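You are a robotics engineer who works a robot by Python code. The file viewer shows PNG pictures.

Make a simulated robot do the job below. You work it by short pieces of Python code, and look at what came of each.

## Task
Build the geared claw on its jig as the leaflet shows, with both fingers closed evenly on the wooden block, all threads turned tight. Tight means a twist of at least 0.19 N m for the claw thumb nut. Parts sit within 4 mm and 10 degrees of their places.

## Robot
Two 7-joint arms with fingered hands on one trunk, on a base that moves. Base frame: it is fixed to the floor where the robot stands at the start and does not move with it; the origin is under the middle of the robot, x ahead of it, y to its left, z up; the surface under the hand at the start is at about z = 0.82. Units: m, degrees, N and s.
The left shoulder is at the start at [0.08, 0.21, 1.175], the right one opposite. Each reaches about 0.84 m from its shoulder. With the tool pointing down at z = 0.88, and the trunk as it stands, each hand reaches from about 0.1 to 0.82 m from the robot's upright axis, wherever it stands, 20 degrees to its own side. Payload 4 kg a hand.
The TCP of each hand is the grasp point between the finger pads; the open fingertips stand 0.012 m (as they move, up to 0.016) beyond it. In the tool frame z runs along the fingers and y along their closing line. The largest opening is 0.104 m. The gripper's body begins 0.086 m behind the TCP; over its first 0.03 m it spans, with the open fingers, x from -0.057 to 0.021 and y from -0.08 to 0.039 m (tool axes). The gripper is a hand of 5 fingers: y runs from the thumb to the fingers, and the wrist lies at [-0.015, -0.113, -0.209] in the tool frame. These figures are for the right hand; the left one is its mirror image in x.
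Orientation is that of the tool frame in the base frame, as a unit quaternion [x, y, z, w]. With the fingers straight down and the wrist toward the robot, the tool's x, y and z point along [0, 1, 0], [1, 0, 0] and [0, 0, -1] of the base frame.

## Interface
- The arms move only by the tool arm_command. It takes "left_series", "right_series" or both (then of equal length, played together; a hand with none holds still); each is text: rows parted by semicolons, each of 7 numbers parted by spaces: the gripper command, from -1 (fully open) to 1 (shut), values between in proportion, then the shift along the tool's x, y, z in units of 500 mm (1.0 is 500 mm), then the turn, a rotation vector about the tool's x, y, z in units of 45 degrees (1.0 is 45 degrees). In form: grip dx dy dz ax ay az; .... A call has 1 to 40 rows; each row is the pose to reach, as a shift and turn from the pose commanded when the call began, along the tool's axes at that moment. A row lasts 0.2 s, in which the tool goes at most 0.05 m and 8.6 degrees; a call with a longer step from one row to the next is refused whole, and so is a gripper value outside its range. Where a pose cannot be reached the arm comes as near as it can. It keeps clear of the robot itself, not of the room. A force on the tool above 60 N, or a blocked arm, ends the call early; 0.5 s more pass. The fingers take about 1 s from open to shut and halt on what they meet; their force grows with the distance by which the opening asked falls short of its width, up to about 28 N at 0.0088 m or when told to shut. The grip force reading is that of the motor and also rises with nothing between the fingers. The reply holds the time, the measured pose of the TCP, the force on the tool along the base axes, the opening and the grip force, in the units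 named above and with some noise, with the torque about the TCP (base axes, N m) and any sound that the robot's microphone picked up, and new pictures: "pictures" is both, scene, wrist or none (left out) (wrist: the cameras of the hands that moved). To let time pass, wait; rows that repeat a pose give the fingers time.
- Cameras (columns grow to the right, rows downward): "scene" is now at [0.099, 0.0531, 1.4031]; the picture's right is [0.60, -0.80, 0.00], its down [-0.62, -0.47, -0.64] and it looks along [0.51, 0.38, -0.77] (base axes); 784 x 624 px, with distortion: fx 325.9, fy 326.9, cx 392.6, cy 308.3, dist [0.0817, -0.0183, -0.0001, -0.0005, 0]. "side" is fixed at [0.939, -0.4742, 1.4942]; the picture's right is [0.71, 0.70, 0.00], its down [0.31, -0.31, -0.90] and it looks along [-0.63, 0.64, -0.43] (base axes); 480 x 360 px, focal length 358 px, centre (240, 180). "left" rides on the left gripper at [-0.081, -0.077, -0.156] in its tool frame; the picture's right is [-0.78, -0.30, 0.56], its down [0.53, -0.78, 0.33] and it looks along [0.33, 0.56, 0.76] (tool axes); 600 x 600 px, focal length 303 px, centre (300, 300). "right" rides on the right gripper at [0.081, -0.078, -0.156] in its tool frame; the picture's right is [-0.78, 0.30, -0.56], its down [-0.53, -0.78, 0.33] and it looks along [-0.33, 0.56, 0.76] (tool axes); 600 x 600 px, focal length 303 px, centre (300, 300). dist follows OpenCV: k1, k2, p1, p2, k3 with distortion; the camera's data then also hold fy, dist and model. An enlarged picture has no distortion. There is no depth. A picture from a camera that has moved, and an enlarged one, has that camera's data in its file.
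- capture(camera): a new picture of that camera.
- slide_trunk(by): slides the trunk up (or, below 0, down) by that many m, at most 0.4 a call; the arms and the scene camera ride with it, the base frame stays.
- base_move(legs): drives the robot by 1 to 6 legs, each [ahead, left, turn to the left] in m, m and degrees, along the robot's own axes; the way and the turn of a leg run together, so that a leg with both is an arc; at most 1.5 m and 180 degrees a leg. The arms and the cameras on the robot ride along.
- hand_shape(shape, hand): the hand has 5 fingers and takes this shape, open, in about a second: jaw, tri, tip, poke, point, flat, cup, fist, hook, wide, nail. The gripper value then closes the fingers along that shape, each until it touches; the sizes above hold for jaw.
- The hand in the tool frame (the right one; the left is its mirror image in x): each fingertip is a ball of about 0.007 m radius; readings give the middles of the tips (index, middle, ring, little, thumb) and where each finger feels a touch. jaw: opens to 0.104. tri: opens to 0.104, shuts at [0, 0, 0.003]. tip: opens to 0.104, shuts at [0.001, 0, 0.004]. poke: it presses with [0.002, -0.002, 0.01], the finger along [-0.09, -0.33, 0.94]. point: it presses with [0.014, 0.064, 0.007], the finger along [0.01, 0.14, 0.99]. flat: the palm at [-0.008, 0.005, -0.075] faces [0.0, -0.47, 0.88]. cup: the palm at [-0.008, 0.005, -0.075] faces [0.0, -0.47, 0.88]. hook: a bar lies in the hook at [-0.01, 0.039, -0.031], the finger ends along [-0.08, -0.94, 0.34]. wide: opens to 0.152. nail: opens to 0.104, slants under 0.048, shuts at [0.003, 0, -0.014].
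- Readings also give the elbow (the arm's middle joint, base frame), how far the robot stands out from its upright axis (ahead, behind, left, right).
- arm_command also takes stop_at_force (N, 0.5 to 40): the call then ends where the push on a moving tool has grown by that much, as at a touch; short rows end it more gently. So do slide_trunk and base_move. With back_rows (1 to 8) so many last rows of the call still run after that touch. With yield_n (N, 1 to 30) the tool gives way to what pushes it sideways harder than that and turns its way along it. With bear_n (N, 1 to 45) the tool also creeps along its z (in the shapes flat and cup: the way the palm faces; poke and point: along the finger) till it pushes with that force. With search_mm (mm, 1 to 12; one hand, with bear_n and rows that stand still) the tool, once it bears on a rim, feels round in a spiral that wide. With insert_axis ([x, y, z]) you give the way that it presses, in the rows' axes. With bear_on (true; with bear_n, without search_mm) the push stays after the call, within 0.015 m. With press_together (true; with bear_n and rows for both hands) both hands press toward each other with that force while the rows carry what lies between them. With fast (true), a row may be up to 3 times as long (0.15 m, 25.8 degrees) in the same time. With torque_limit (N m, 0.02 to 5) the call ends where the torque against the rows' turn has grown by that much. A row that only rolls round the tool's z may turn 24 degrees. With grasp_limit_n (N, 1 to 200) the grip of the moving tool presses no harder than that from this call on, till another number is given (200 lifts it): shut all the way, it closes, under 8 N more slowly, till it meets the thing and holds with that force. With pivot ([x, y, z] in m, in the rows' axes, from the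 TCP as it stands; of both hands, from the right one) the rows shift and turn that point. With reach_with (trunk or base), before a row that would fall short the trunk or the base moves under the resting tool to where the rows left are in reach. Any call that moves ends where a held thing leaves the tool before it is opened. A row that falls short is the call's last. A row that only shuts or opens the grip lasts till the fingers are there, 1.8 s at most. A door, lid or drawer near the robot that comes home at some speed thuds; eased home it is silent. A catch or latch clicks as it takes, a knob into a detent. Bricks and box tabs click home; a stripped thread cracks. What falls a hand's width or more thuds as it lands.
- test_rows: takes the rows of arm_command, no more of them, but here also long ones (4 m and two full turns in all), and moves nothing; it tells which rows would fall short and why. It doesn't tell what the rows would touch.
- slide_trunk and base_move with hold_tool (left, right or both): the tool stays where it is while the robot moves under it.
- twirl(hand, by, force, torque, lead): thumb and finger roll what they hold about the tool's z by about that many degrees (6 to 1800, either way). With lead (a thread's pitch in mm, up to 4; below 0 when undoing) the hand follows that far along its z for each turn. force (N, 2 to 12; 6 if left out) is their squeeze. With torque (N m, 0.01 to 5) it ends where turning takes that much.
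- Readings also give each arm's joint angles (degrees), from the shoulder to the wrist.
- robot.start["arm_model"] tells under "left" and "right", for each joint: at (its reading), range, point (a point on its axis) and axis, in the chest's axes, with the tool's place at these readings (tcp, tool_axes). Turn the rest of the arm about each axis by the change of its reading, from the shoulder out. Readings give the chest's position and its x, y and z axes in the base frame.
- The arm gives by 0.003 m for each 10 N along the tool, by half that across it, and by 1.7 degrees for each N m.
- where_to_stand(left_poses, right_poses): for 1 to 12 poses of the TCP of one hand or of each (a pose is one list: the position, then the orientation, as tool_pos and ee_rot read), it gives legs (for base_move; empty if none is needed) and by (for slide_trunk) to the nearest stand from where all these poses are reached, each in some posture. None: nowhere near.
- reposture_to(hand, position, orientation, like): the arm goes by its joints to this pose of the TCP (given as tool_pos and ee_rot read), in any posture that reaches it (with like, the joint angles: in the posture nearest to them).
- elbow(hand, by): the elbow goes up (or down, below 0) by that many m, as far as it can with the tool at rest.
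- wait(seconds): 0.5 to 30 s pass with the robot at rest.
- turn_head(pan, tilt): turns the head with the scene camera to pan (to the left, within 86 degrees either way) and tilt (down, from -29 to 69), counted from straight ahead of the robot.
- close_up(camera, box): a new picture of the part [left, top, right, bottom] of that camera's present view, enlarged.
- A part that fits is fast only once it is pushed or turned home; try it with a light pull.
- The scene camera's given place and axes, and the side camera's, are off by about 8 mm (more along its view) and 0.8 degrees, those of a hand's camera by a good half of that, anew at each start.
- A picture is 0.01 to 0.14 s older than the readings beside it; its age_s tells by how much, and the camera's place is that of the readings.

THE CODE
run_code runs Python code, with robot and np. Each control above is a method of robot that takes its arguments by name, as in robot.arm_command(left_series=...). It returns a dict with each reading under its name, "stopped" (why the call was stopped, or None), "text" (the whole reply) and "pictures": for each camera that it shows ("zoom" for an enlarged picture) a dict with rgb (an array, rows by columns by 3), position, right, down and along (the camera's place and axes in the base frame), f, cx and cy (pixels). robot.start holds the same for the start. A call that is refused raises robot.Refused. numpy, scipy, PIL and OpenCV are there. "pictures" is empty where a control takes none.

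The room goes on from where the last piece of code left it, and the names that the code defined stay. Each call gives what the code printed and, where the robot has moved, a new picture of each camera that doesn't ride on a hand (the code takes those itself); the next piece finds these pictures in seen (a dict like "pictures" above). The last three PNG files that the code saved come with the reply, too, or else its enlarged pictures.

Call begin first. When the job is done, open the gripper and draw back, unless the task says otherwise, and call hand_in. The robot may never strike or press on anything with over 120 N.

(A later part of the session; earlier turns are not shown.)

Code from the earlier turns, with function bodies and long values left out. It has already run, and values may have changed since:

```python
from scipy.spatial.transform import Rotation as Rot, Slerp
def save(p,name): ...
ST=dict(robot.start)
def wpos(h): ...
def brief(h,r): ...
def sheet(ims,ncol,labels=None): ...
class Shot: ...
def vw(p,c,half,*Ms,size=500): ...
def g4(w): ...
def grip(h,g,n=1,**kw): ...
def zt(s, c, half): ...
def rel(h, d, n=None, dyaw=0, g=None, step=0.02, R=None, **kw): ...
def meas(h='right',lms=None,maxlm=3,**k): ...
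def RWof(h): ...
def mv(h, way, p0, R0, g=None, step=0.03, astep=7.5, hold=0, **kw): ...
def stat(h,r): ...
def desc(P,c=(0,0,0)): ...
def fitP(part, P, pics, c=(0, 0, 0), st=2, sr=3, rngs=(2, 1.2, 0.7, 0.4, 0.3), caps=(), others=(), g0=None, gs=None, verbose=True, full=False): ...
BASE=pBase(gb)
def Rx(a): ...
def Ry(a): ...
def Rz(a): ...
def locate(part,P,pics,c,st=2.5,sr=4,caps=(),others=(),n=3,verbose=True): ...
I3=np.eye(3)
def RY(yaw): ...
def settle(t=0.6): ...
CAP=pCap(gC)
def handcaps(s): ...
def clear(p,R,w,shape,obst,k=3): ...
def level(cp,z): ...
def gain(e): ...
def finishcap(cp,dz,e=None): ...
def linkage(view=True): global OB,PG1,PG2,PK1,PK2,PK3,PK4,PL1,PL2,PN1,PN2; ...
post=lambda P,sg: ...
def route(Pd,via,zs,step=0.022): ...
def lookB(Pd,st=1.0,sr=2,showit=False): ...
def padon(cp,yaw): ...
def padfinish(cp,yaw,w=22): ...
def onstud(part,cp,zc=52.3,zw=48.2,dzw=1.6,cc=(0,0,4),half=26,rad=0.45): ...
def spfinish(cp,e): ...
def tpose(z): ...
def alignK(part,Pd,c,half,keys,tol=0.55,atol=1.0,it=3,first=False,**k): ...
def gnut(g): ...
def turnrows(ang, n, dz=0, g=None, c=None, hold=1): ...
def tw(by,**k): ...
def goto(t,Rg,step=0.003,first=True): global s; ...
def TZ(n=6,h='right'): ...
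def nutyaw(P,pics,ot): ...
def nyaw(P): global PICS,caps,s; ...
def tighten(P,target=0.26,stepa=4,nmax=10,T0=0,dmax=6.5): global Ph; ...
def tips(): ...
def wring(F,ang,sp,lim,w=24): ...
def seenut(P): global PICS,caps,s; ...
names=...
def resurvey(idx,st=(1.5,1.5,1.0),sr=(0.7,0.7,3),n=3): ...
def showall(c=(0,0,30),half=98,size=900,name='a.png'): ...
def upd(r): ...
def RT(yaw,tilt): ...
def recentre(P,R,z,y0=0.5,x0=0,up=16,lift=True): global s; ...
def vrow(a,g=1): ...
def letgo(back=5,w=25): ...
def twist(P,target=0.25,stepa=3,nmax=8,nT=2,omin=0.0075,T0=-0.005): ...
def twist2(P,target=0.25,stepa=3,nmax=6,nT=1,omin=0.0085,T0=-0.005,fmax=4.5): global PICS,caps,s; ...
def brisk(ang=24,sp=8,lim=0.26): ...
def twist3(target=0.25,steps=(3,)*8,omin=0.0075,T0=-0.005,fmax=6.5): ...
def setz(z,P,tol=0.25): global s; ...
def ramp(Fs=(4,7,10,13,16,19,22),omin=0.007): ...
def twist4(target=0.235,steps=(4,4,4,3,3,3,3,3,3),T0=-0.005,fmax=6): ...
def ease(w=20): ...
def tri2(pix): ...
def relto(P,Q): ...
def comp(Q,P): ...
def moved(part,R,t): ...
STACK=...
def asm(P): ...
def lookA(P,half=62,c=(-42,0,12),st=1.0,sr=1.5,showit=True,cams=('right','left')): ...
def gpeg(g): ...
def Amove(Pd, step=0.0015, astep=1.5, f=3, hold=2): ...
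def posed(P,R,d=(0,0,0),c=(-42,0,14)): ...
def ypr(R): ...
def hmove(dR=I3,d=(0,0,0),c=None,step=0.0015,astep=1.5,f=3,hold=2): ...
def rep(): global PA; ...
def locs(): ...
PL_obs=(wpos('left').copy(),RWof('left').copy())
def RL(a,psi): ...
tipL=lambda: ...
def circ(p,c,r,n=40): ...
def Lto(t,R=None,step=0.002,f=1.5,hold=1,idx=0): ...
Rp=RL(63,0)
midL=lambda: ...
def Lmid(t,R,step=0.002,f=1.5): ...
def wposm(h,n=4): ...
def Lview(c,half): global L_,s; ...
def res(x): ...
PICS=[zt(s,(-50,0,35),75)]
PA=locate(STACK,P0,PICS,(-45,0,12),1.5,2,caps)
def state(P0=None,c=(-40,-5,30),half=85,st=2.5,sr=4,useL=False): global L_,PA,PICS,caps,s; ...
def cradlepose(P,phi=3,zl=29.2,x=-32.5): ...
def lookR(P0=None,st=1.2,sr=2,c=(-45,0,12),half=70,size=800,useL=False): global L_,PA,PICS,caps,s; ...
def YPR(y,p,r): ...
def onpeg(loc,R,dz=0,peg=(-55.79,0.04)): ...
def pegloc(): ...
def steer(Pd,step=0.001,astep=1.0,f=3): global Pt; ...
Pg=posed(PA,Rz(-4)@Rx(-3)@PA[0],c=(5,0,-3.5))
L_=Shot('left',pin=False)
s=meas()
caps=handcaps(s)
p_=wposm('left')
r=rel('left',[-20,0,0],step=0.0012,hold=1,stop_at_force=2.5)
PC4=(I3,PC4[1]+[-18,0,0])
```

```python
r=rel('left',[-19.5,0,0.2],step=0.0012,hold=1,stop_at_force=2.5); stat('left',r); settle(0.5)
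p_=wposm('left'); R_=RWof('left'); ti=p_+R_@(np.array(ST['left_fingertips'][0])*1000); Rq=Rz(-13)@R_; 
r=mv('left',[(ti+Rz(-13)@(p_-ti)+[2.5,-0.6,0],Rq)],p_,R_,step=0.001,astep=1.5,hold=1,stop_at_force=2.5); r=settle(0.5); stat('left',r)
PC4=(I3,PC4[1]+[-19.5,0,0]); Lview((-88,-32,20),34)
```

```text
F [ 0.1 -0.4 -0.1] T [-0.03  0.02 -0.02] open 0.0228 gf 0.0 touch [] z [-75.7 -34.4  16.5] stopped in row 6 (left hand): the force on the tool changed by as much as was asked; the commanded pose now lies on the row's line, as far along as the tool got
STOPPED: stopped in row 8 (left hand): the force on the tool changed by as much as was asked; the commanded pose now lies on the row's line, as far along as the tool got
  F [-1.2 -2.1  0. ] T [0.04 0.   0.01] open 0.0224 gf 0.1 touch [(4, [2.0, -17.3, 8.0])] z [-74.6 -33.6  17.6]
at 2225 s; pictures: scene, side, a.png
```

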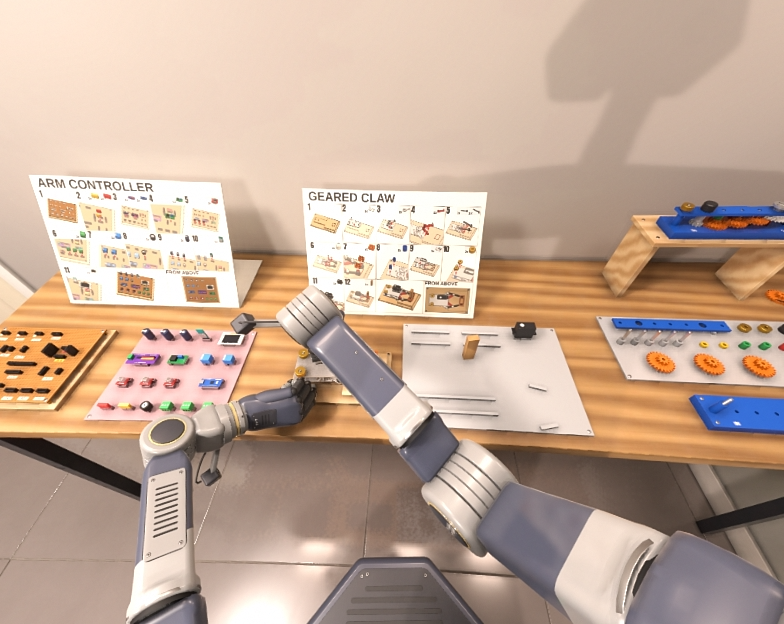

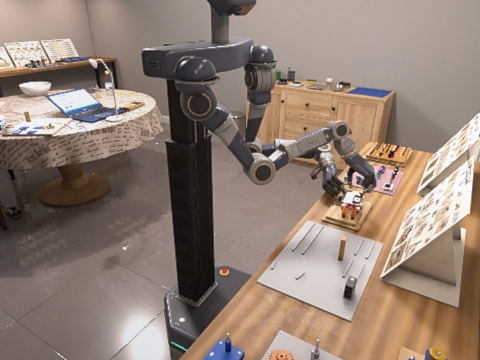

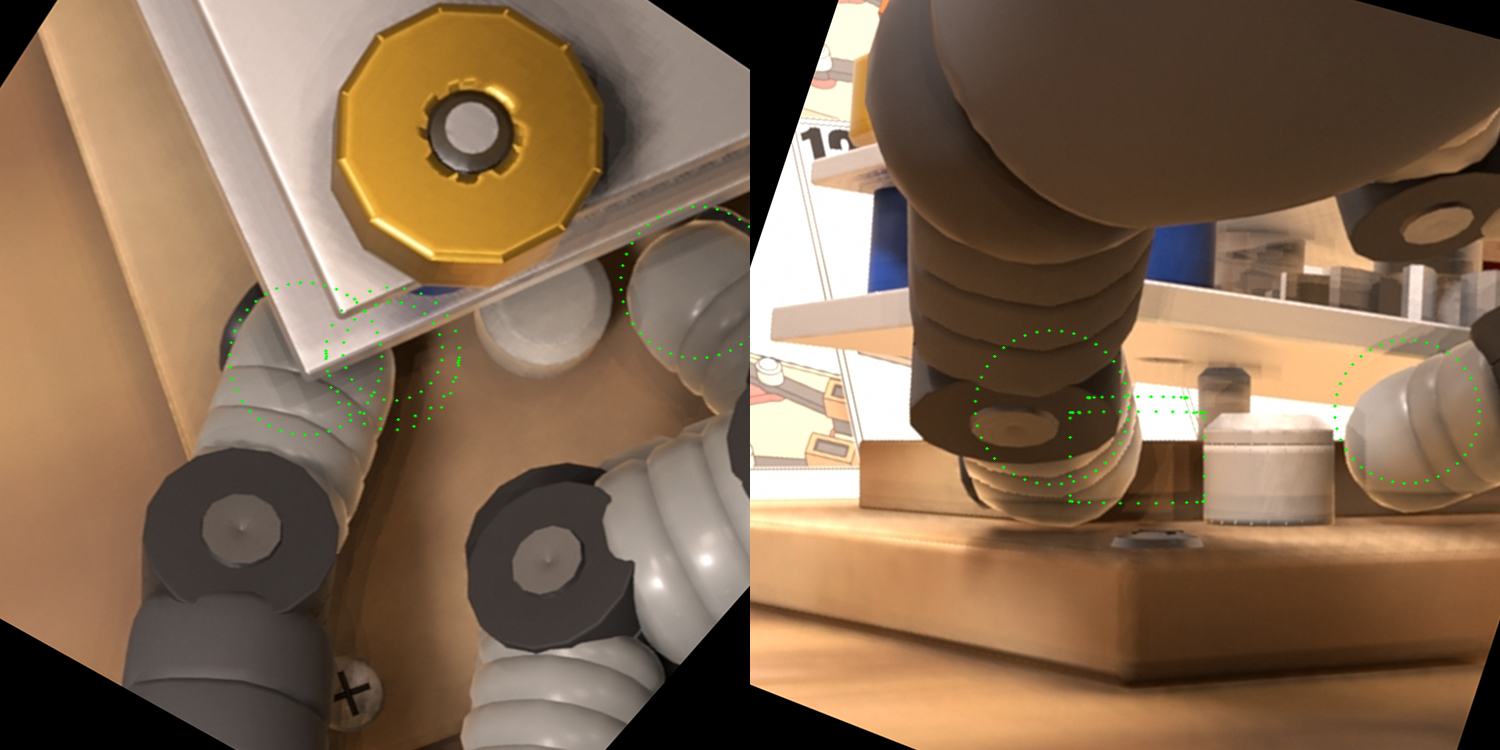

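```python
print(ypr(RWof('left')@Rp.T))
r=rel('left',[-15.5,-0.6,0.4],step=0.001,hold=1,stop_at_force=4); stat('left',r); r=settle(0.5); stat('left',r)
s=meas(); caps=handcaps(s); PC4=locate(CAP,(I3,np.array([-85,-30.3,8.5])),[zt(s,(-85,-30,14),25)],(0,0,5),(3,0.7,0.01),0.01,caps,[(STACK,PA)]); print(desc(PC4)); Lview((-88,-32,20),34)
```

```text
[-10.3  -0.4  -0.1]
  F [-0.4 -0.4  0.6] T [0. 0. 0.] open 0.0215 gf 0.0 touch [] z [-90.2 -33.8  17.6] 
  F [-0.2  0.3  0.2] T [-0.03  0.02  0.03] open 0.0215 gf 0.1 touch [] z [-90.  -33.9  17.7] 
  locate [0.71 0.71 0.71] moved [1.08 0.2  0.  ] [-0.  0. -0.]
at [-83.92 -30.1    8.5 ] yaw -0.00 up [0. 0. 1.]
at 2229 s; pictures: scene, side, a.png
```

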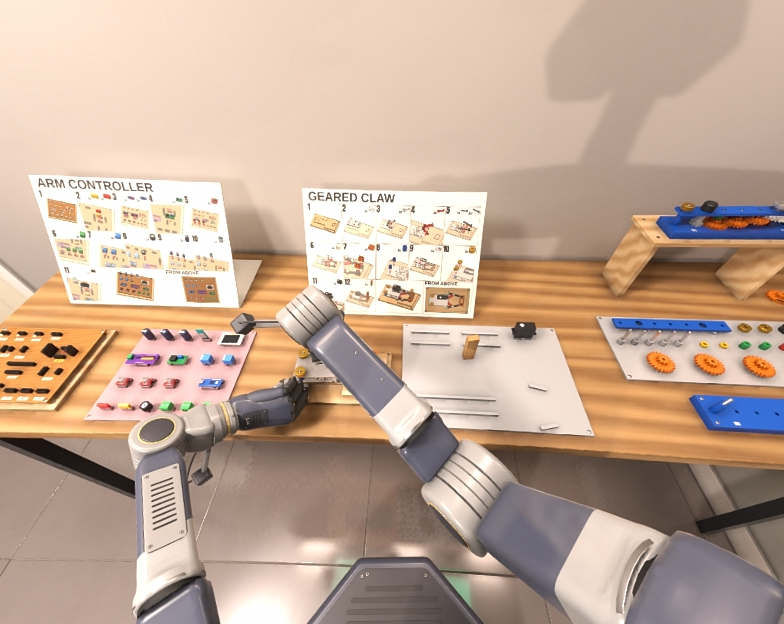

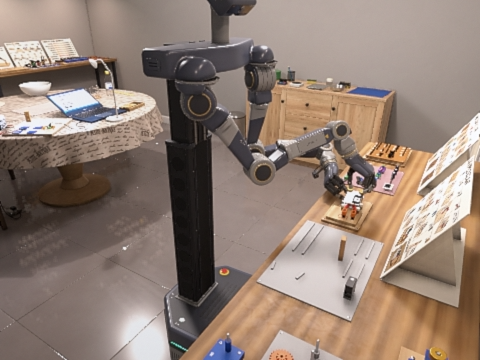

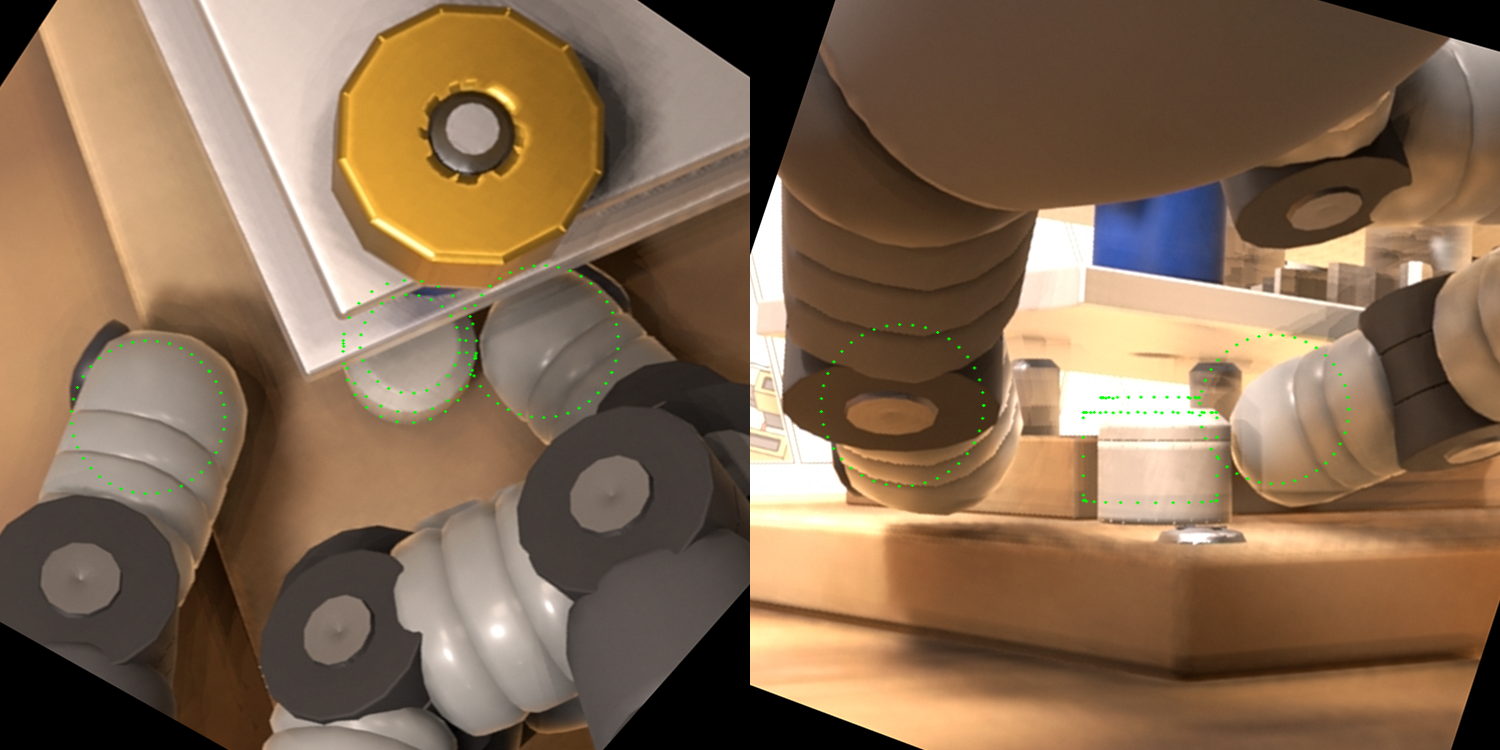

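```python
p_=wposm('left'); R_=RWof('left'); ti=p_+R_@(np.array(ST['left_fingertips'][0])*1000); Rq=Rz(-7)@R_
r=mv('left',[(ti+Rz(-7)@(p_-ti)+[0.3,0.6,-0.5],Rq)],p_,R_,step=0.001,astep=1.2,hold=1,stop_at_force=4); r=settle(0.5); stat('left',r)
r=grip('left',g4(16),3,grasp_limit_n=3); settle(0.5); s=meas(); c=(-88,-31,16); im1=vw(zt(s,c,30),c,28,size=600)
r=grip('left',g4(10),4); r=settle(0.5); stat('left',r); print((np.array(ST['left_fingertips'])*1000).round(1)[[0,4]])
s=meas(); L_=Shot('left',pin=False); save(sheet([im1,vw(zt(s,c,30),c,28,size=600),vw(zt(L_,c,30),c,28,size=600)],3),'a.png')
```

```text
F [-0.2 -0.2  0. ] T [-0.   -0.01 -0.01] open 0.0215 gf 0.1 touch [] z [-89.5 -31.   17.5] 
  F [ 0.1 -0.3 -0. ] T [0.02 0.01 0.03] open 0.0198 gf 3.2 touch [] z [-89.5 -31.1  17.5] 
[[ -1.7  13.    2.8]
 [  0.  -13.5   1.8]]
at 2236 s; pictures: scene, side, a.png
```

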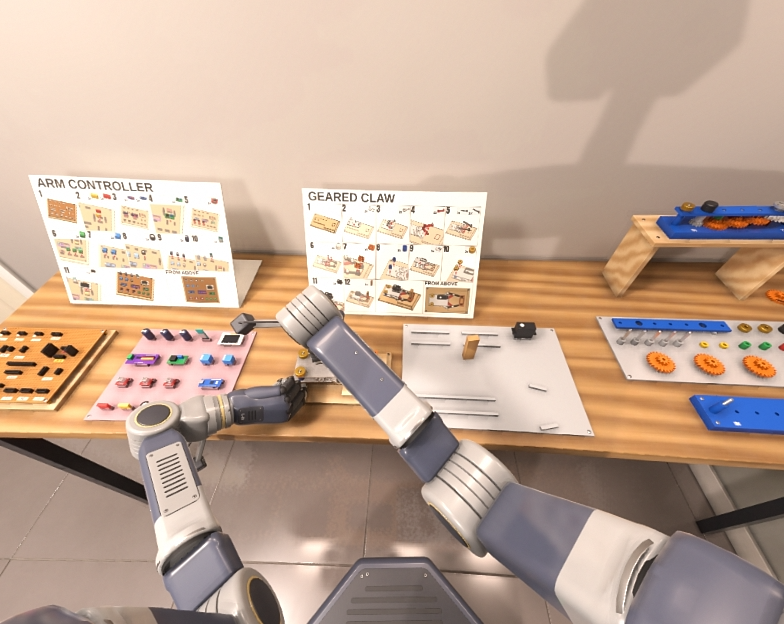

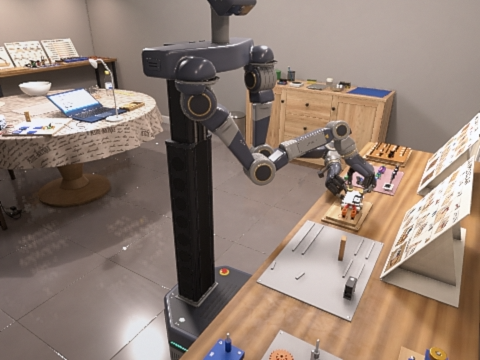

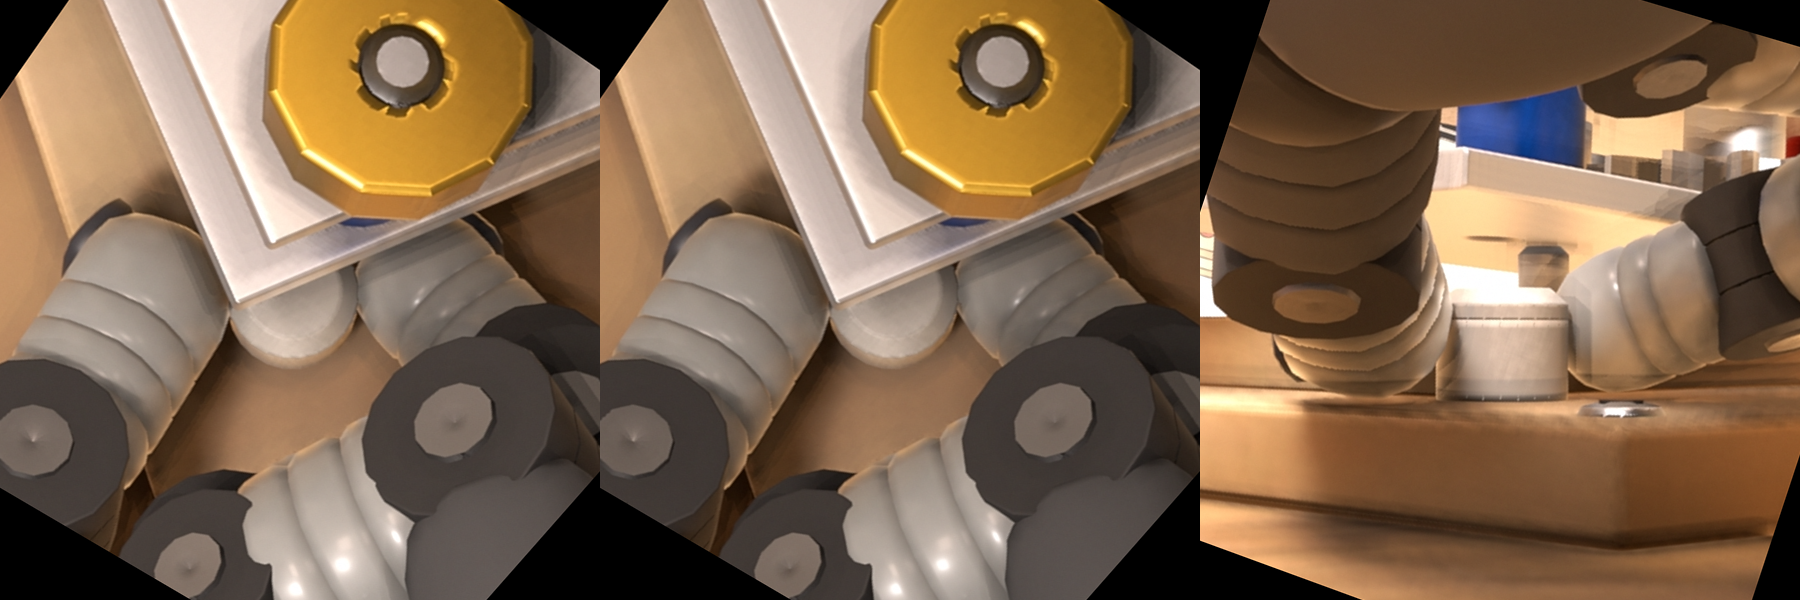

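```python
p_=wpos('left'); R_=RWof('left')
r=mv('left',[(p_+[0,-3,0.2],R_),(p_+[0,-13,0.2],R_),(p_+[18,-22,0.2],R_),(p_+[36,-23,0.2],R_)],p_,R_,step=0.002,hold=1); stat('left',r); settle(0.5)
r=grip('left',g4(26),4); stat('left',r); 
r=mv('left',[(wpos('left')+[-3,-10,6],R_),(wpos('left')+[-12,-40,30],R_)],wpos('left'),R_,step=0.003,hold=1); settle(0.5)
s=meas(); caps=handcaps(s); PC4=locate(CAP,(I3,np.array([-52.5,-52.5,8.5])),[zt(s,(-52,-52,14),25)],(0,0,5),(3,3,0.01),0.01,caps,[(STACK,PA)]); print(desc(PC4))
lookR(sr=2,st=1.5,half=85,c=(-30,-10,12)); print(pegloc())
```

```text
F [ 0.1 -0.6 -0.4] T [-0.02  0.04  0.03] open 0.0198 gf 3.0 touch [] z [-53.1 -54.3  16.7] 
  F [-0.2  0.  -0.1] T [ 0.02 -0.    0.03] open 0.0258 gf 0.0 touch [] z [-53.4 -54.3  16.6] 
  locate [0.78 0.78 0.78] moved [-0.32 -0.6  -0.01] [ 0.01 -0.01  0.01]
at [-52.82 -53.1    8.49] yaw 0.01 up [-0. -0.  1.]
  locate [0.42 0.41 0.4 ] moved [-0.02 -0.16  0.2 ] [-0.24 -0.3   0.11]
   ['jBL', 'jTL', 'rBL'] A [-6.7  4.9 24.5] [4.7 4.7 0.3] holes [[-86.43, -1.52, 27.47], [-62.59, 0.42, 25.52]]
   tips local [[-48.8, 34.6, 53.0], [-30.9, 35.9, 54.1], [-37.7, -14.5, 58.5]] gf 0.1 open 0.0342
[-49.2  -0.9  -4.5]
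at 2249 s; pictures: scene, side, a.png
```

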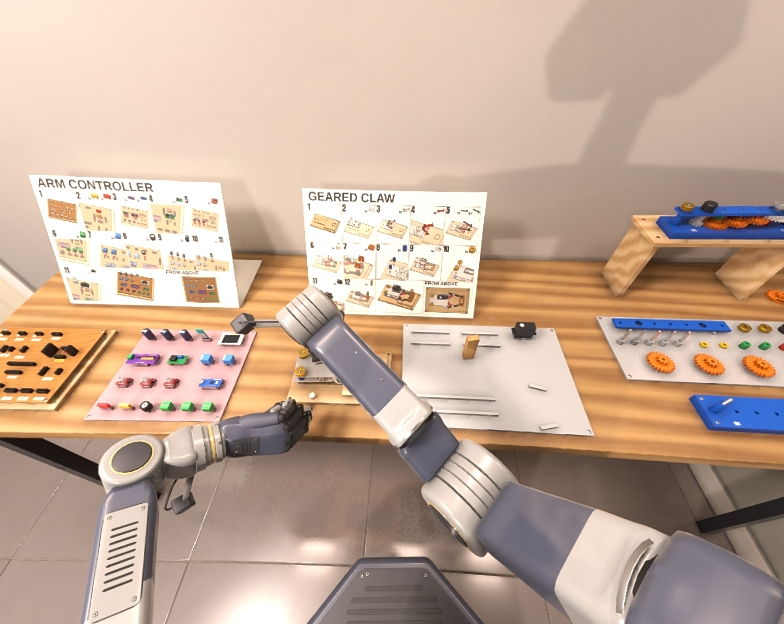

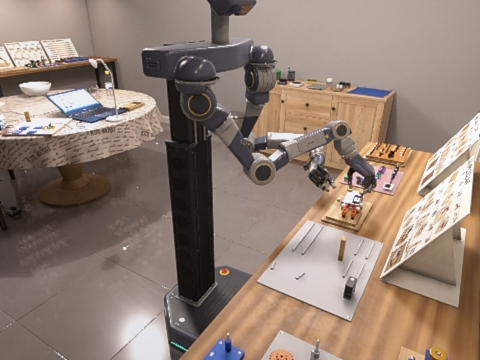

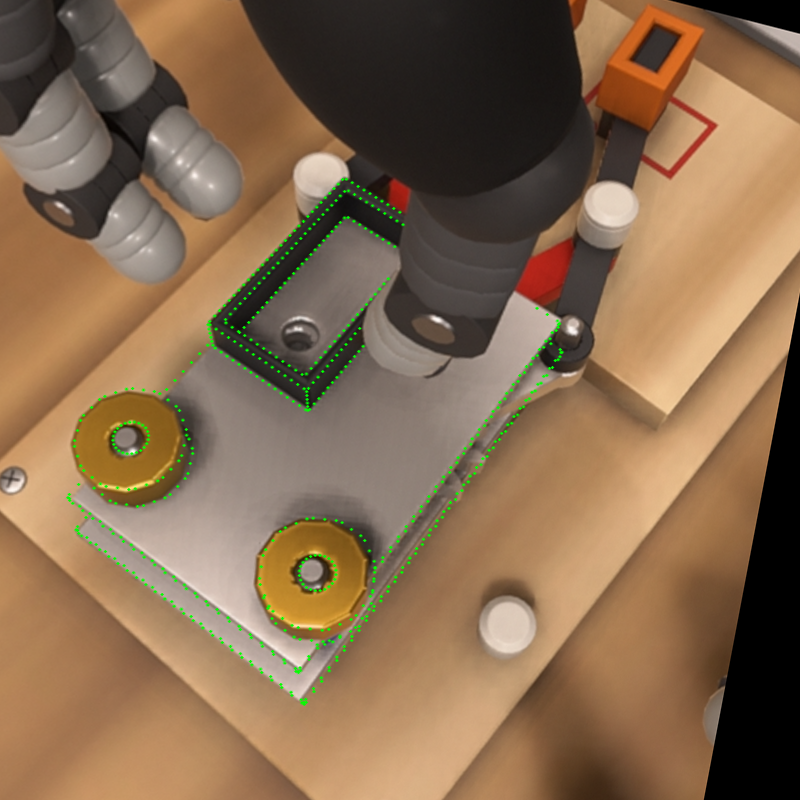

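```python
Rc=RWof('left'); Ro=PL_obs[1]; Rh=Rc@Rot.from_rotvec(0.5*Rot.from_matrix(Rc.T@Ro).as_rotvec()).as_matrix()
r=mv('left',[((-95,-160,80),Rc),((-200,-160,112),Rh),(PL_obs[0],Ro)],wpos('left'),Rc,g=0.8,step=0.018,astep=5,hold=1); brief('left',r); settle(0.6); print(ST['left_joint angles'])
lookR(sr=2,st=1.5,half=85,c=(-30,0,12),useL=True); print(pegloc())
```

```text
left t=2253 W [-262.1  -88.6  104. ] yaw -44.9 z [ 0.305  0.293 -0.906] F [-0.4 -0.  -0.1] T [ 0.01 -0.02 -0.04] open 0.0082 gf 0.1 | stop: None
[-83.9, -42.3, 109.6, 80.3, 99.8, -79.9, -77.8]
  locate [0.36 0.36 0.36] moved [ 0.28  0.4  -0.99] [-0.75 -0.89 -0.69]
   ['jBL', 'jTL', 'rBL'] A [-6.2  4.8 23.9] [ 3.9  3.8 -0.5] holes [[-86.02, -0.67, 25.74], [-62.13, 0.97, 24.14]]
   tips local [[-49.0, 33.4, 54.6], [-31.2, 35.0, 55.4], [-37.3, -15.6, 59.3]] gf 0.1 open 0.0342
[-49.7  -1.4  -3.2]
at 2254 s; pictures: scene, side, a.png
```

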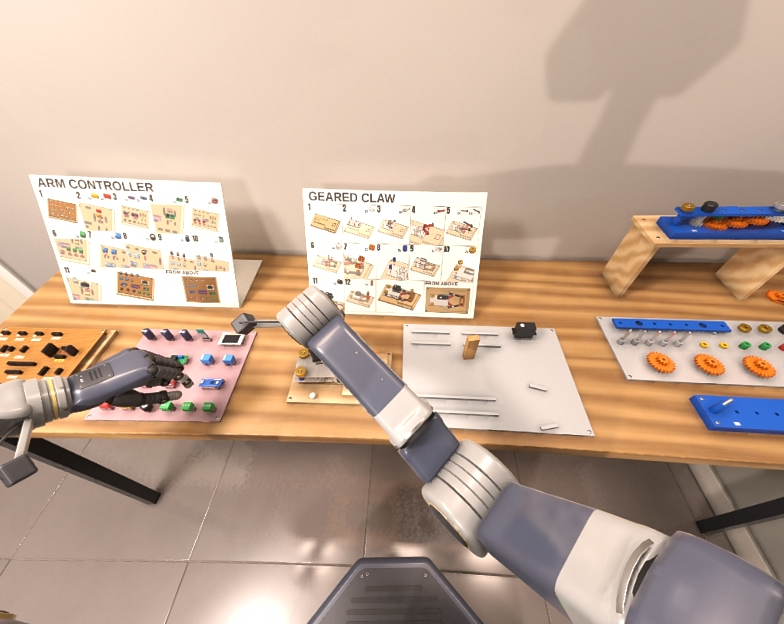

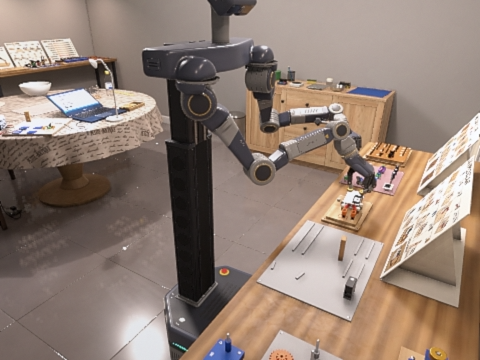

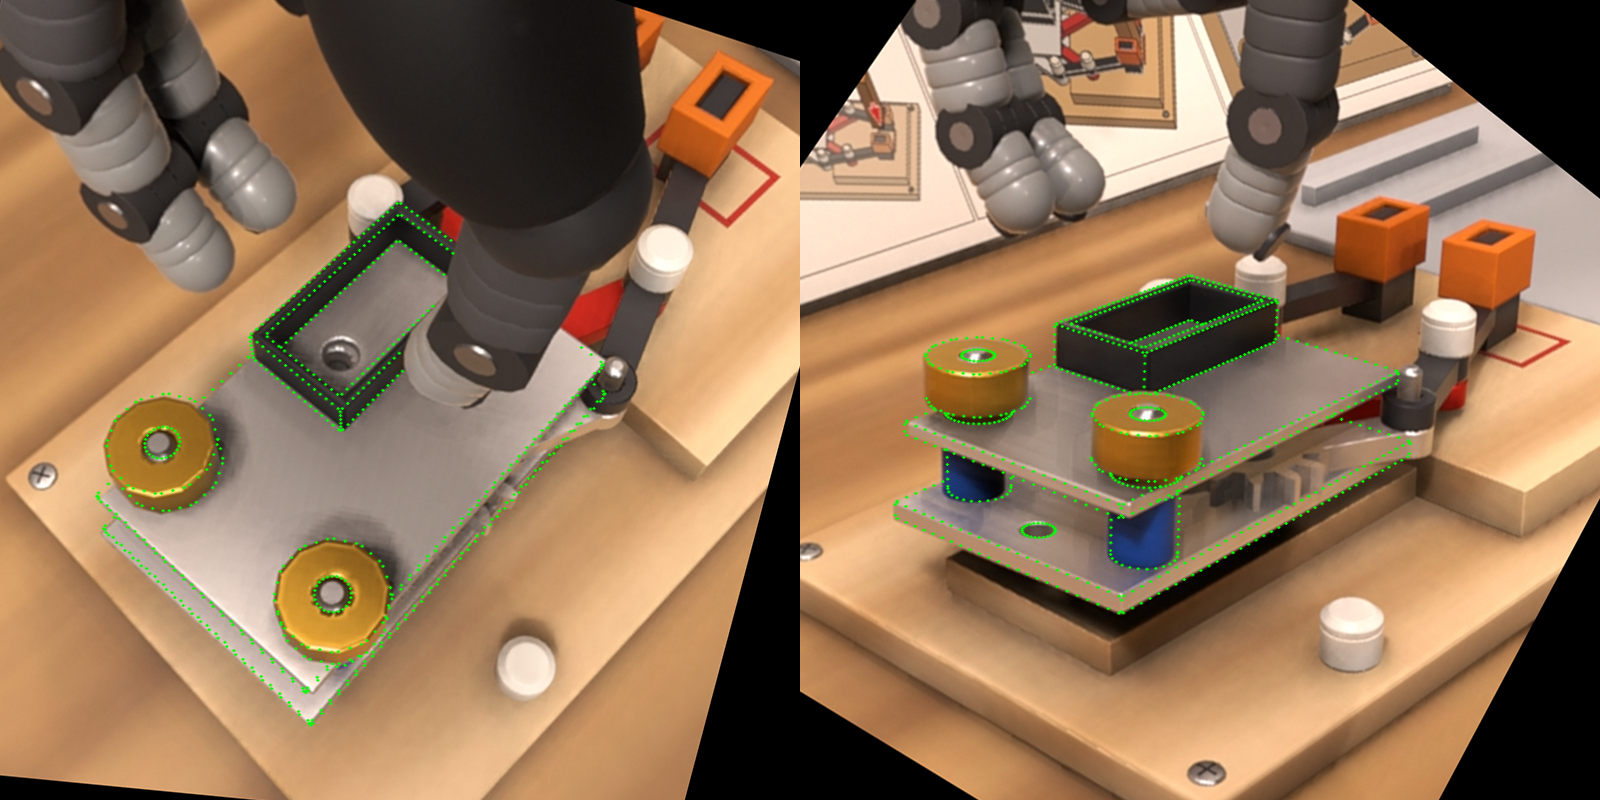

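```python
cw=[]
for k,g_ in ((8,(3,32,13.3)),(7,(35,26,13.3)),(9,(35,-26,13.3))):
    Q=locate(CAP,(PA[0],PA[0]@np.array(g_)+PA[1]),PICS,(0,0,5),(3,3,0.7),0.5,caps,[(STACK,PA)],verbose=False); cw.append(Q); print(names[k],(PA[0].T@(Q[1]-PA[1])).round(1))
OBS_={'stack':(STACK,PA),'cap2':(CAP,cw[0]),'cap1':(CAP,cw[1]),'cap3':(CAP,cw[2]),'cap4':(CAP,PC4)}
AS=asm(PA); OBS_.update({n:o for n,o in zip(names,AS) if n in('gear1','gear2')})
Rpu=Ry(8)@RY(-15)@Rx(10); print(Rpu[:,2].round(2))
w=70; tm=np.array([-8.8,w/2+7.2,4.8])
for x in (-16,-55):
    t=PA[0]@np.array([x,37.2,-2])+PA[1]; p=t-Rpu@tm; print(x,t.round(1),p.round(1),clear(p+[0,2,0],Rpu,w,'tri',OBS_,4),'thumb',(p+Rpu@[0,-w/2-7.6,3.7]).round(0),'index',(p+Rpu@[8.8,w/2+7.2,4.8]).round(0))
```

```text
cap2 [ 2.8 36.5 10.4]
cap1 [29.9 28.8 13.9]
cap3 [ 34.7 -21.7  13.1]
[-0.18 -0.17 -0.97]
-16 [-24.8  40.8  22.7] [-41.9   3.8  37.2] [('gear1', -2.3), ('cap2', -0.3), ('stack', 0.2), ('gear2', 2.7)] thumb [-52. -37.  42.] index [-42.  45.  25.]
-55 [-63.6  38.2  25.3] [-80.8   1.1  39.9] [('stack', -2.8), ('gear1', 8.8), ('gear2', 14.8), ('cap2', 18.3)] thumb [-91. -40.  45.] index [-80.  43.  28.]
at 2254 s; pictures: none, as the robot has not moved
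```

```python
OBS_['cap2']=(CAP,(PA[0],PA[0]@np.array([2,35,13.3])+PA[1]))
for w,pit,yaw,rol in ((100,-8,-15,10),(100,-10,-20,12),(100,-5,-15,8),(90,-12,-20,14)):
    Rpu=Ry(pit)@RY(yaw)@Rx(rol); tm=np.array([-8.8,w/2+7.2,4.8])
    for x in (-14,-55):
        t=PA[0]@np.array([x,37.2,-2])+PA[1]; p=t-Rpu@tm; print((w,pit,yaw,rol),x,p.round(1),clear(p+[0,4,0],Rpu,w,'tri',OBS_,4),'thumb',(p+Rpu@[0,-w/2-7.6,3.7]).round(0),'index',(p+Rpu@[8.8,w/2+7.2,4.8]).round(0))
```

```text
(100, -8, -15, 10) -14 [-47.5 -10.4  33.9] [('gear1', -2.7), ('cap2', 1.4), ('stack', 4.2), ('cap4', 11.7)] thumb [-63. -66.  38.] index [-40.  46.  20.]
(100, -8, -15, 10) -55 [-88.3 -13.2  36.6] [('stack', 4.0), ('gear1', 10.3), ('gear2', 18.8), ('cap2', 26.6)] thumb [-104.  -69.   41.] index [-80.  43.  23.]
(100, -10, -20, 12) -14 [-52.3  -7.7  34.2] [('gear1', -2.7), ('cap2', 1.2), ('stack', 4.2), ('cap4', 13.0)] thumb [-73. -61.  39.] index [-39.  47.  20.]
(100, -10, -20, 12) -55 [-93.1 -10.5  36.9] [('stack', 4.2), ('gear1', 10.3), ('gear2', 19.6), ('cap2', 31.0)] thumb [-114.  -64.   42.] index [-80.  44.  22.]
(100, -5, -15, 8) -14 [-46.8 -10.8  33.2] [('gear1', -2.7), ('cap2', 1.1), ('stack', 4.2), ('cap4', 9.7)] thumb [-62. -66.  36.] index [-40.  46.  21.]
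(100, -5, -15, 8) -55 [-87.6 -13.6  35.9] [('stack', 4.2), ('gear1', 10.3), ('gear2', 17.5), ('cap2', 24.7)] thumb [-103.  -69.   39.] index [-81.  43.  24.]
(90, -12, -20, 14) -14 [-51.   -2.5  34.2] [('gear1', -2.7), ('cap2', 1.4), ('stack', 4.2), ('cap4', 13.3)] thumb [-70. -51.  39.] index [-39.  47.  19.]
(90, -12, -20, 14) -55 [-91.8  -5.3  36.9] [('stack', 4.2), ('gear1', 10.3), ('gear2', 21.9), ('cap2', 30.3)] thumb [-111.  -54.   42.] index [-80.  44.  22.]
at 2254 s; pictures: none, as the robot has not moved
```

```python
def nutpose(P,phi=-3,zl=30.4,y0=1.5,c=(-74.1,-22.2)):
    R=P[0]@RY(-4)@Rx(phi); return P[0]@np.r_[c,zl]+P[1]-R@np.array([0,y0,0]),R
pg,Rg=nutpose(PA); print(pg.round(1),clear(pg,Rg,27,'tri',OBS_,3))
r=mv('right',[(s.p+[0,0,3],s.Rt),(pg+[0,0,24],Rg)],s.p,s.Rt,g=g4(29),step=0.005,astep=3,hold=1,stop_at_force=3); stat('right',r); settle(0.5)
lookR(useL=True,st=0.7,sr=1); pg,Rg=nutpose(PA); print((s.p-pg).round(1))
r=mv('right',[(pg+[1.3,0,20],Rg),(pg+[0.3,0,5],Rg)],s.p,s.Rt,step=0.002,hold=1,stop_at_force=1.5); stat('right',r); settle(0.5)
lookR(useL=True,st=0.7,sr=1,half=50,c=(-62,-10,18)); pg,Rg=nutpose(PA); print((s.p-pg).round(1))
```

```text
[-76.4 -23.5  59.3] [('stack', 0.3), ('gear1', 13.4), ('gear2', 13.5)]
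  F [-0.3 -0.   0.3] T [-0.01 -0.02  0.  ] open 0.0283 gf 0.1 touch [] z [-75.9 -23.5  83.1] 
  locate [0.42 0.42 0.39] moved [-0.76  0.24 -0.24] [0.07 0.86 0.63]
   ['jBL', 'jTL', 'rBR'] A [-7.2  5.6 23. ] [ 4.5  4.7 -0.3] holes [[-86.94, -0.81, 26.04], [-63.1, 1.09, 24.08]]
   tips local [[-82.5, -2.9, 51.7], [-64.6, -4.3, 51.3], [-77.5, -47.6, 50.4]] gf 0.1 open 0.0283
[ 0.5 -0.4 24.2]
  F [ 0.3  0.4 -1.5] T [-0.01 -0.01  0.01] open 0.0283 gf 0.1 touch [] z [-76.4 -21.8  63.9] 
  locate [0.47 0.47 0.46] moved [-0.02 -0.2   0.3 ] [-0.36 -0.3   0.02]
   ['jBL', 'jTL', 'rBL'] A [-7.1  5.2 23.5] [ 4.5  4.4 -0.7] holes [[-86.86, -1.15, 26.18], [-63.01, 0.75, 24.33]]
   tips local [[-81.5, -2.1, 32.1], [-63.6, -3.2, 31.5], [-75.9, -46.6, 30.4]] gf 0.0 open 0.0283
[0.1 0.4 4.2]
at 2260 s; pictures: scene, side, a.png
```

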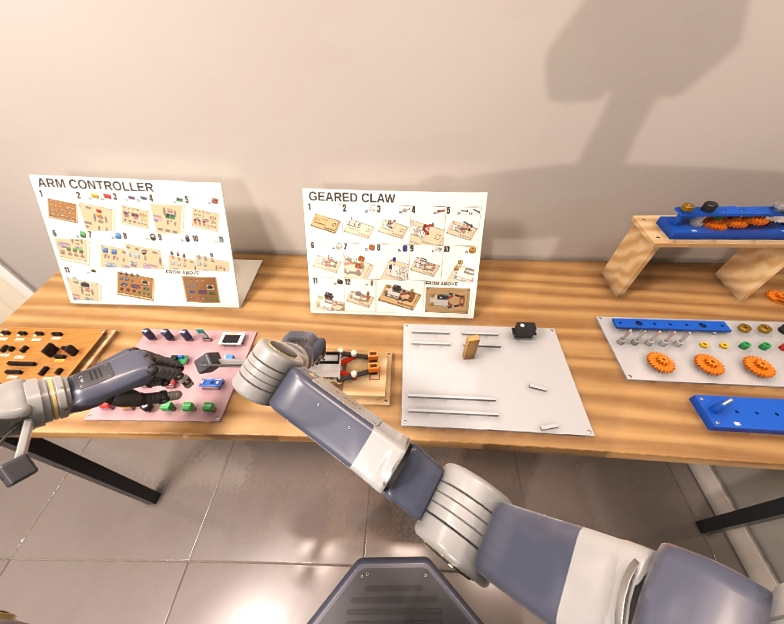

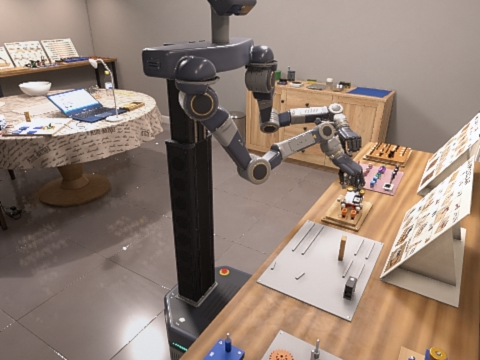

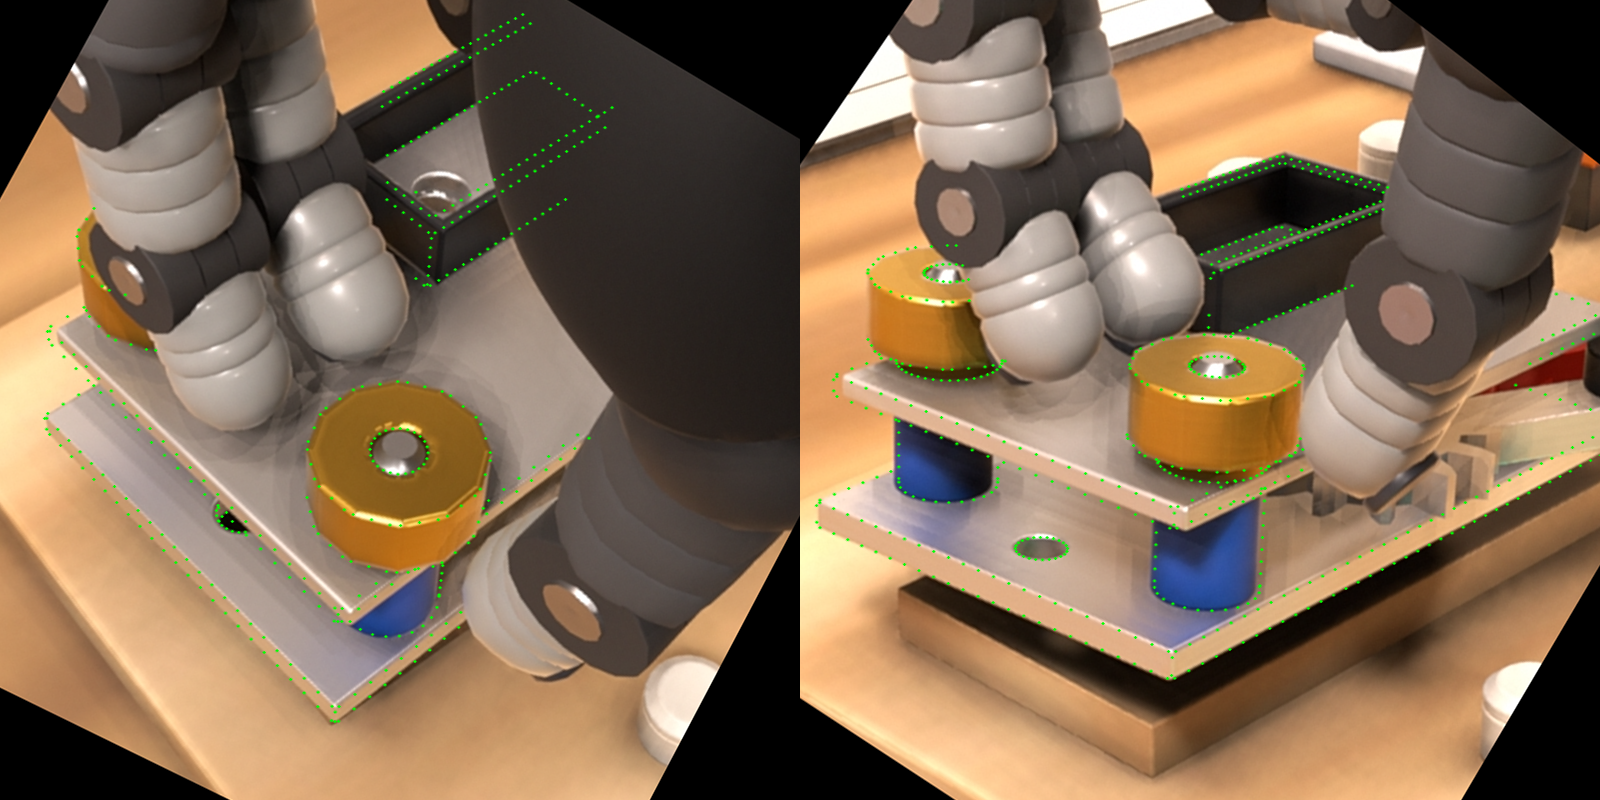

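```python
r=mv('right',[(pg+[0,0,0.1],Rg)],s.p,s.Rt,step=0.0006,hold=2,stop_at_force=2.5); r=settle(0.5); stat('right',r)
r=grip('right',g4(20),3,grasp_limit_n=6); r=grip('right',g4(11),4); r=settle(0.6); stat('right',r)
lookR(useL=True,st=1.2,sr=2,half=60,c=(-55,-5,14)); print(pegloc())
```

```text
F [-0.1  0.1 -0.5] T [ 0.02  0.01 -0.04] open 0.0283 gf 0.1 touch [] z [-77.7 -23.6  60.5] 
  F [ 0.2 -0.2  0.3] T [ 0.01 -0.   -0.02] open 0.0152 gf 5.8 touch [(0, [5.8, 8.4, 4.1]), (1, [-7.5, 9.6, 2.9]), (4, [-0.9, -9.0, 3.0])] z [-77.6 -23.6  60.4] 
  locate [0.44 0.43 0.43] moved [ 0.32 -0.26 -0.15] [1.49 0.77 0.32]
   ['jBL', 'jTL', 'rBL'] A [-7.1  5.8 22.9] [5.  5.1 0.8] holes [[-86.76, -1.16, 26.46], [-62.95, 0.92, 24.35]]
   tips local [[-82.3, -9.5, 26.7], [-64.9, -9.4, 28.5], [-75.7, -36.9, 27.4]] gf 5.8 open 0.0152
[-48.9  -1.5  -3.2]
at 2266 s; pictures: scene, side, a.png
```

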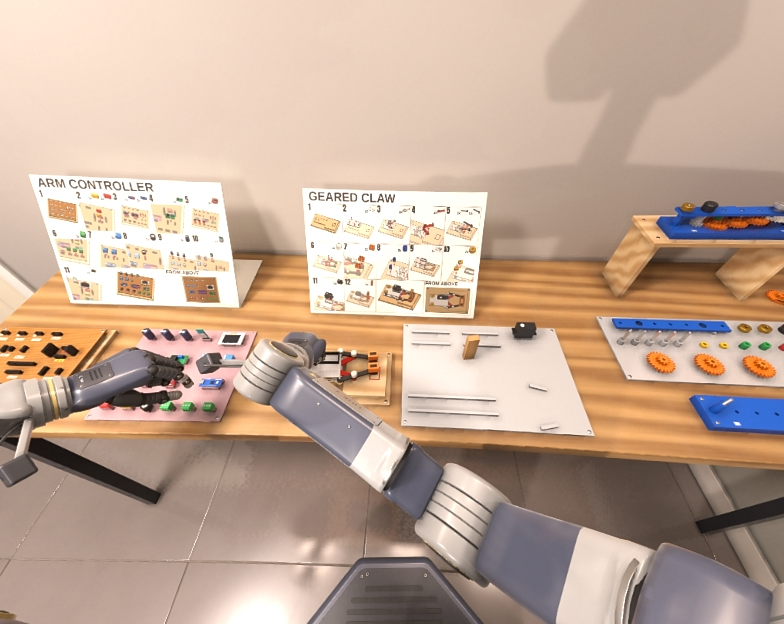

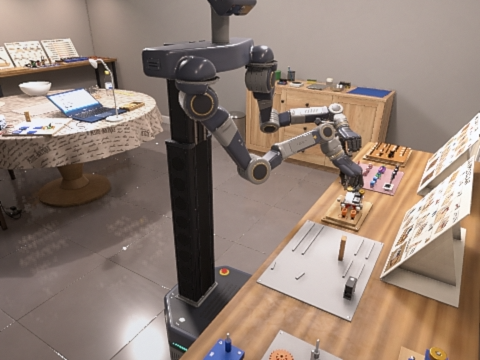

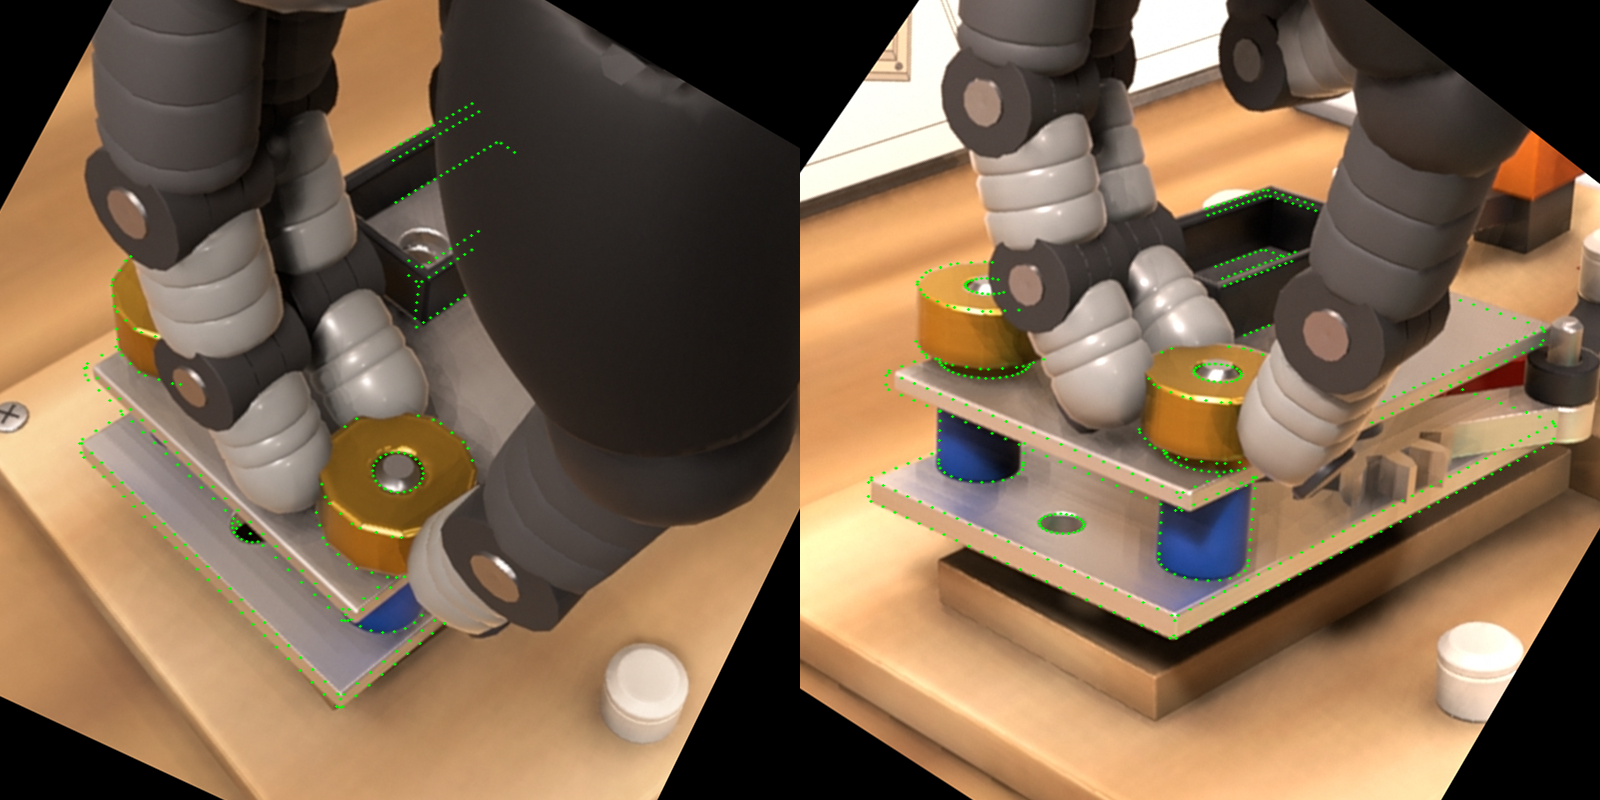

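```python
def lookB(P0=None,**k):
    global PA
    lookR(P0,useL=True,half=60,c=(-55,-5,10),**k)
    ot=[o for n,o in zip(names,asm(PA)) if n in('top','sp1','sp2','nut1','nut2','gear1','gear2')]
    PA=fitP(BASE,PA,PICS,(-60,0,0),0.7,1.0,(1.0,0.7,0.5,0.35),caps,ot,verbose=False)
    H_=np.array([(PA[0]@np.array(q)+PA[1]) for q in ((-80,0,-3.5),(-56,0,-3.5))]); print('   base',ypr(PA[0]),'holes-pegs',(H_-[(-79.76,0.27,0),(-55.79,0.04,0)]).round(2).tolist(),'front z',(PA[0]@[8,0,-3.5]+PA[1]).round(1))
r=grip('right',g4(11),3,grasp_limit_n=8); stat('right',r); settle(0.5); lookB()
pl=pegloc(); Pd=onpeg((-50.5,0),YPR(-0.5,4.2,0),dz=-3.5-pl[2]); steer(Pd,step=0.0005,astep=0.6,f=5); lookB(Pd,st=2,sr=(2,2,4))
```

```text
F [-0.4  0.3  0.1] T [ 0.02 -0.01 -0.03] open 0.0138 gf 8.3 touch [(0, [6.1, 8.0, 3.5]), (1, [-7.6, 10.4, 3.2]), (4, [-1.1, -8.8, 4.1])] z [-77.7 -23.6  60.7] 
  locate [0.43 0.43 0.43] moved [ 0.02  0.31 -0.21] [-0.17  0.2   0.15]
   ['jBL', 'jTL', 'rBL'] A [-7.1  6.2 22.5] [5.1 5.3 0.7] holes [[-86.79, -0.96, 26.34], [-62.99, 1.18, 24.14]]
   tips local [[-82.6, -9.9, 27.0], [-65.2, -9.6, 29.2], [-76.1, -36.5, 27.8]] gf 8.0 open 0.0139
   base [4.9 4.6 0.3] holes-pegs [[-6.86, -1.32, 26.17], [-6.99, 0.96, 24.24]] front z [ 0.8  6.5 19.1]
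  F [ 0.2  0.1 -0.4] T [0.   0.02 0.05] open 0.0139 gf 8.0 touch [(0, [6.2, 8.1, 3.8]), (1, [-6.8, 9.5, 2.9]), (4, [-0.9, -9.4, 2.6])] z [-78.1 -22.3  60.6] 
  F [ 0.2 -0.2  0.2] T [ 0.01 -0.01 -0.02] open 0.0082 gf 0.0 touch [] z [-261.8  -88.7  103.8] 
  locate [0.44 0.44 0.33] moved [-1.15  1.44 -0.04] [0.28 0.89 4.19]
   ['jBL', 'jTL', 'jBR'] A [-7.   5.  22.6] [3.7 5.1 0.3] holes [[-86.85, -0.12, 26.24], [-62.99, 1.43, 24.12]]
   tips local [[-82.1, -9.3, 27.1], [-64.5, -9.7, 29.4], [-77.4, -36.3, 27.6]] gf 8.0 open 0.0139
   base [3.6 4.5 0. ] holes-pegs [[-6.93, -0.47, 26.05], [-7.02, 1.25, 24.19]] front z [ 0.9  5.3 19.2]
at 2271 s; pictures: scene, side, a.png
```

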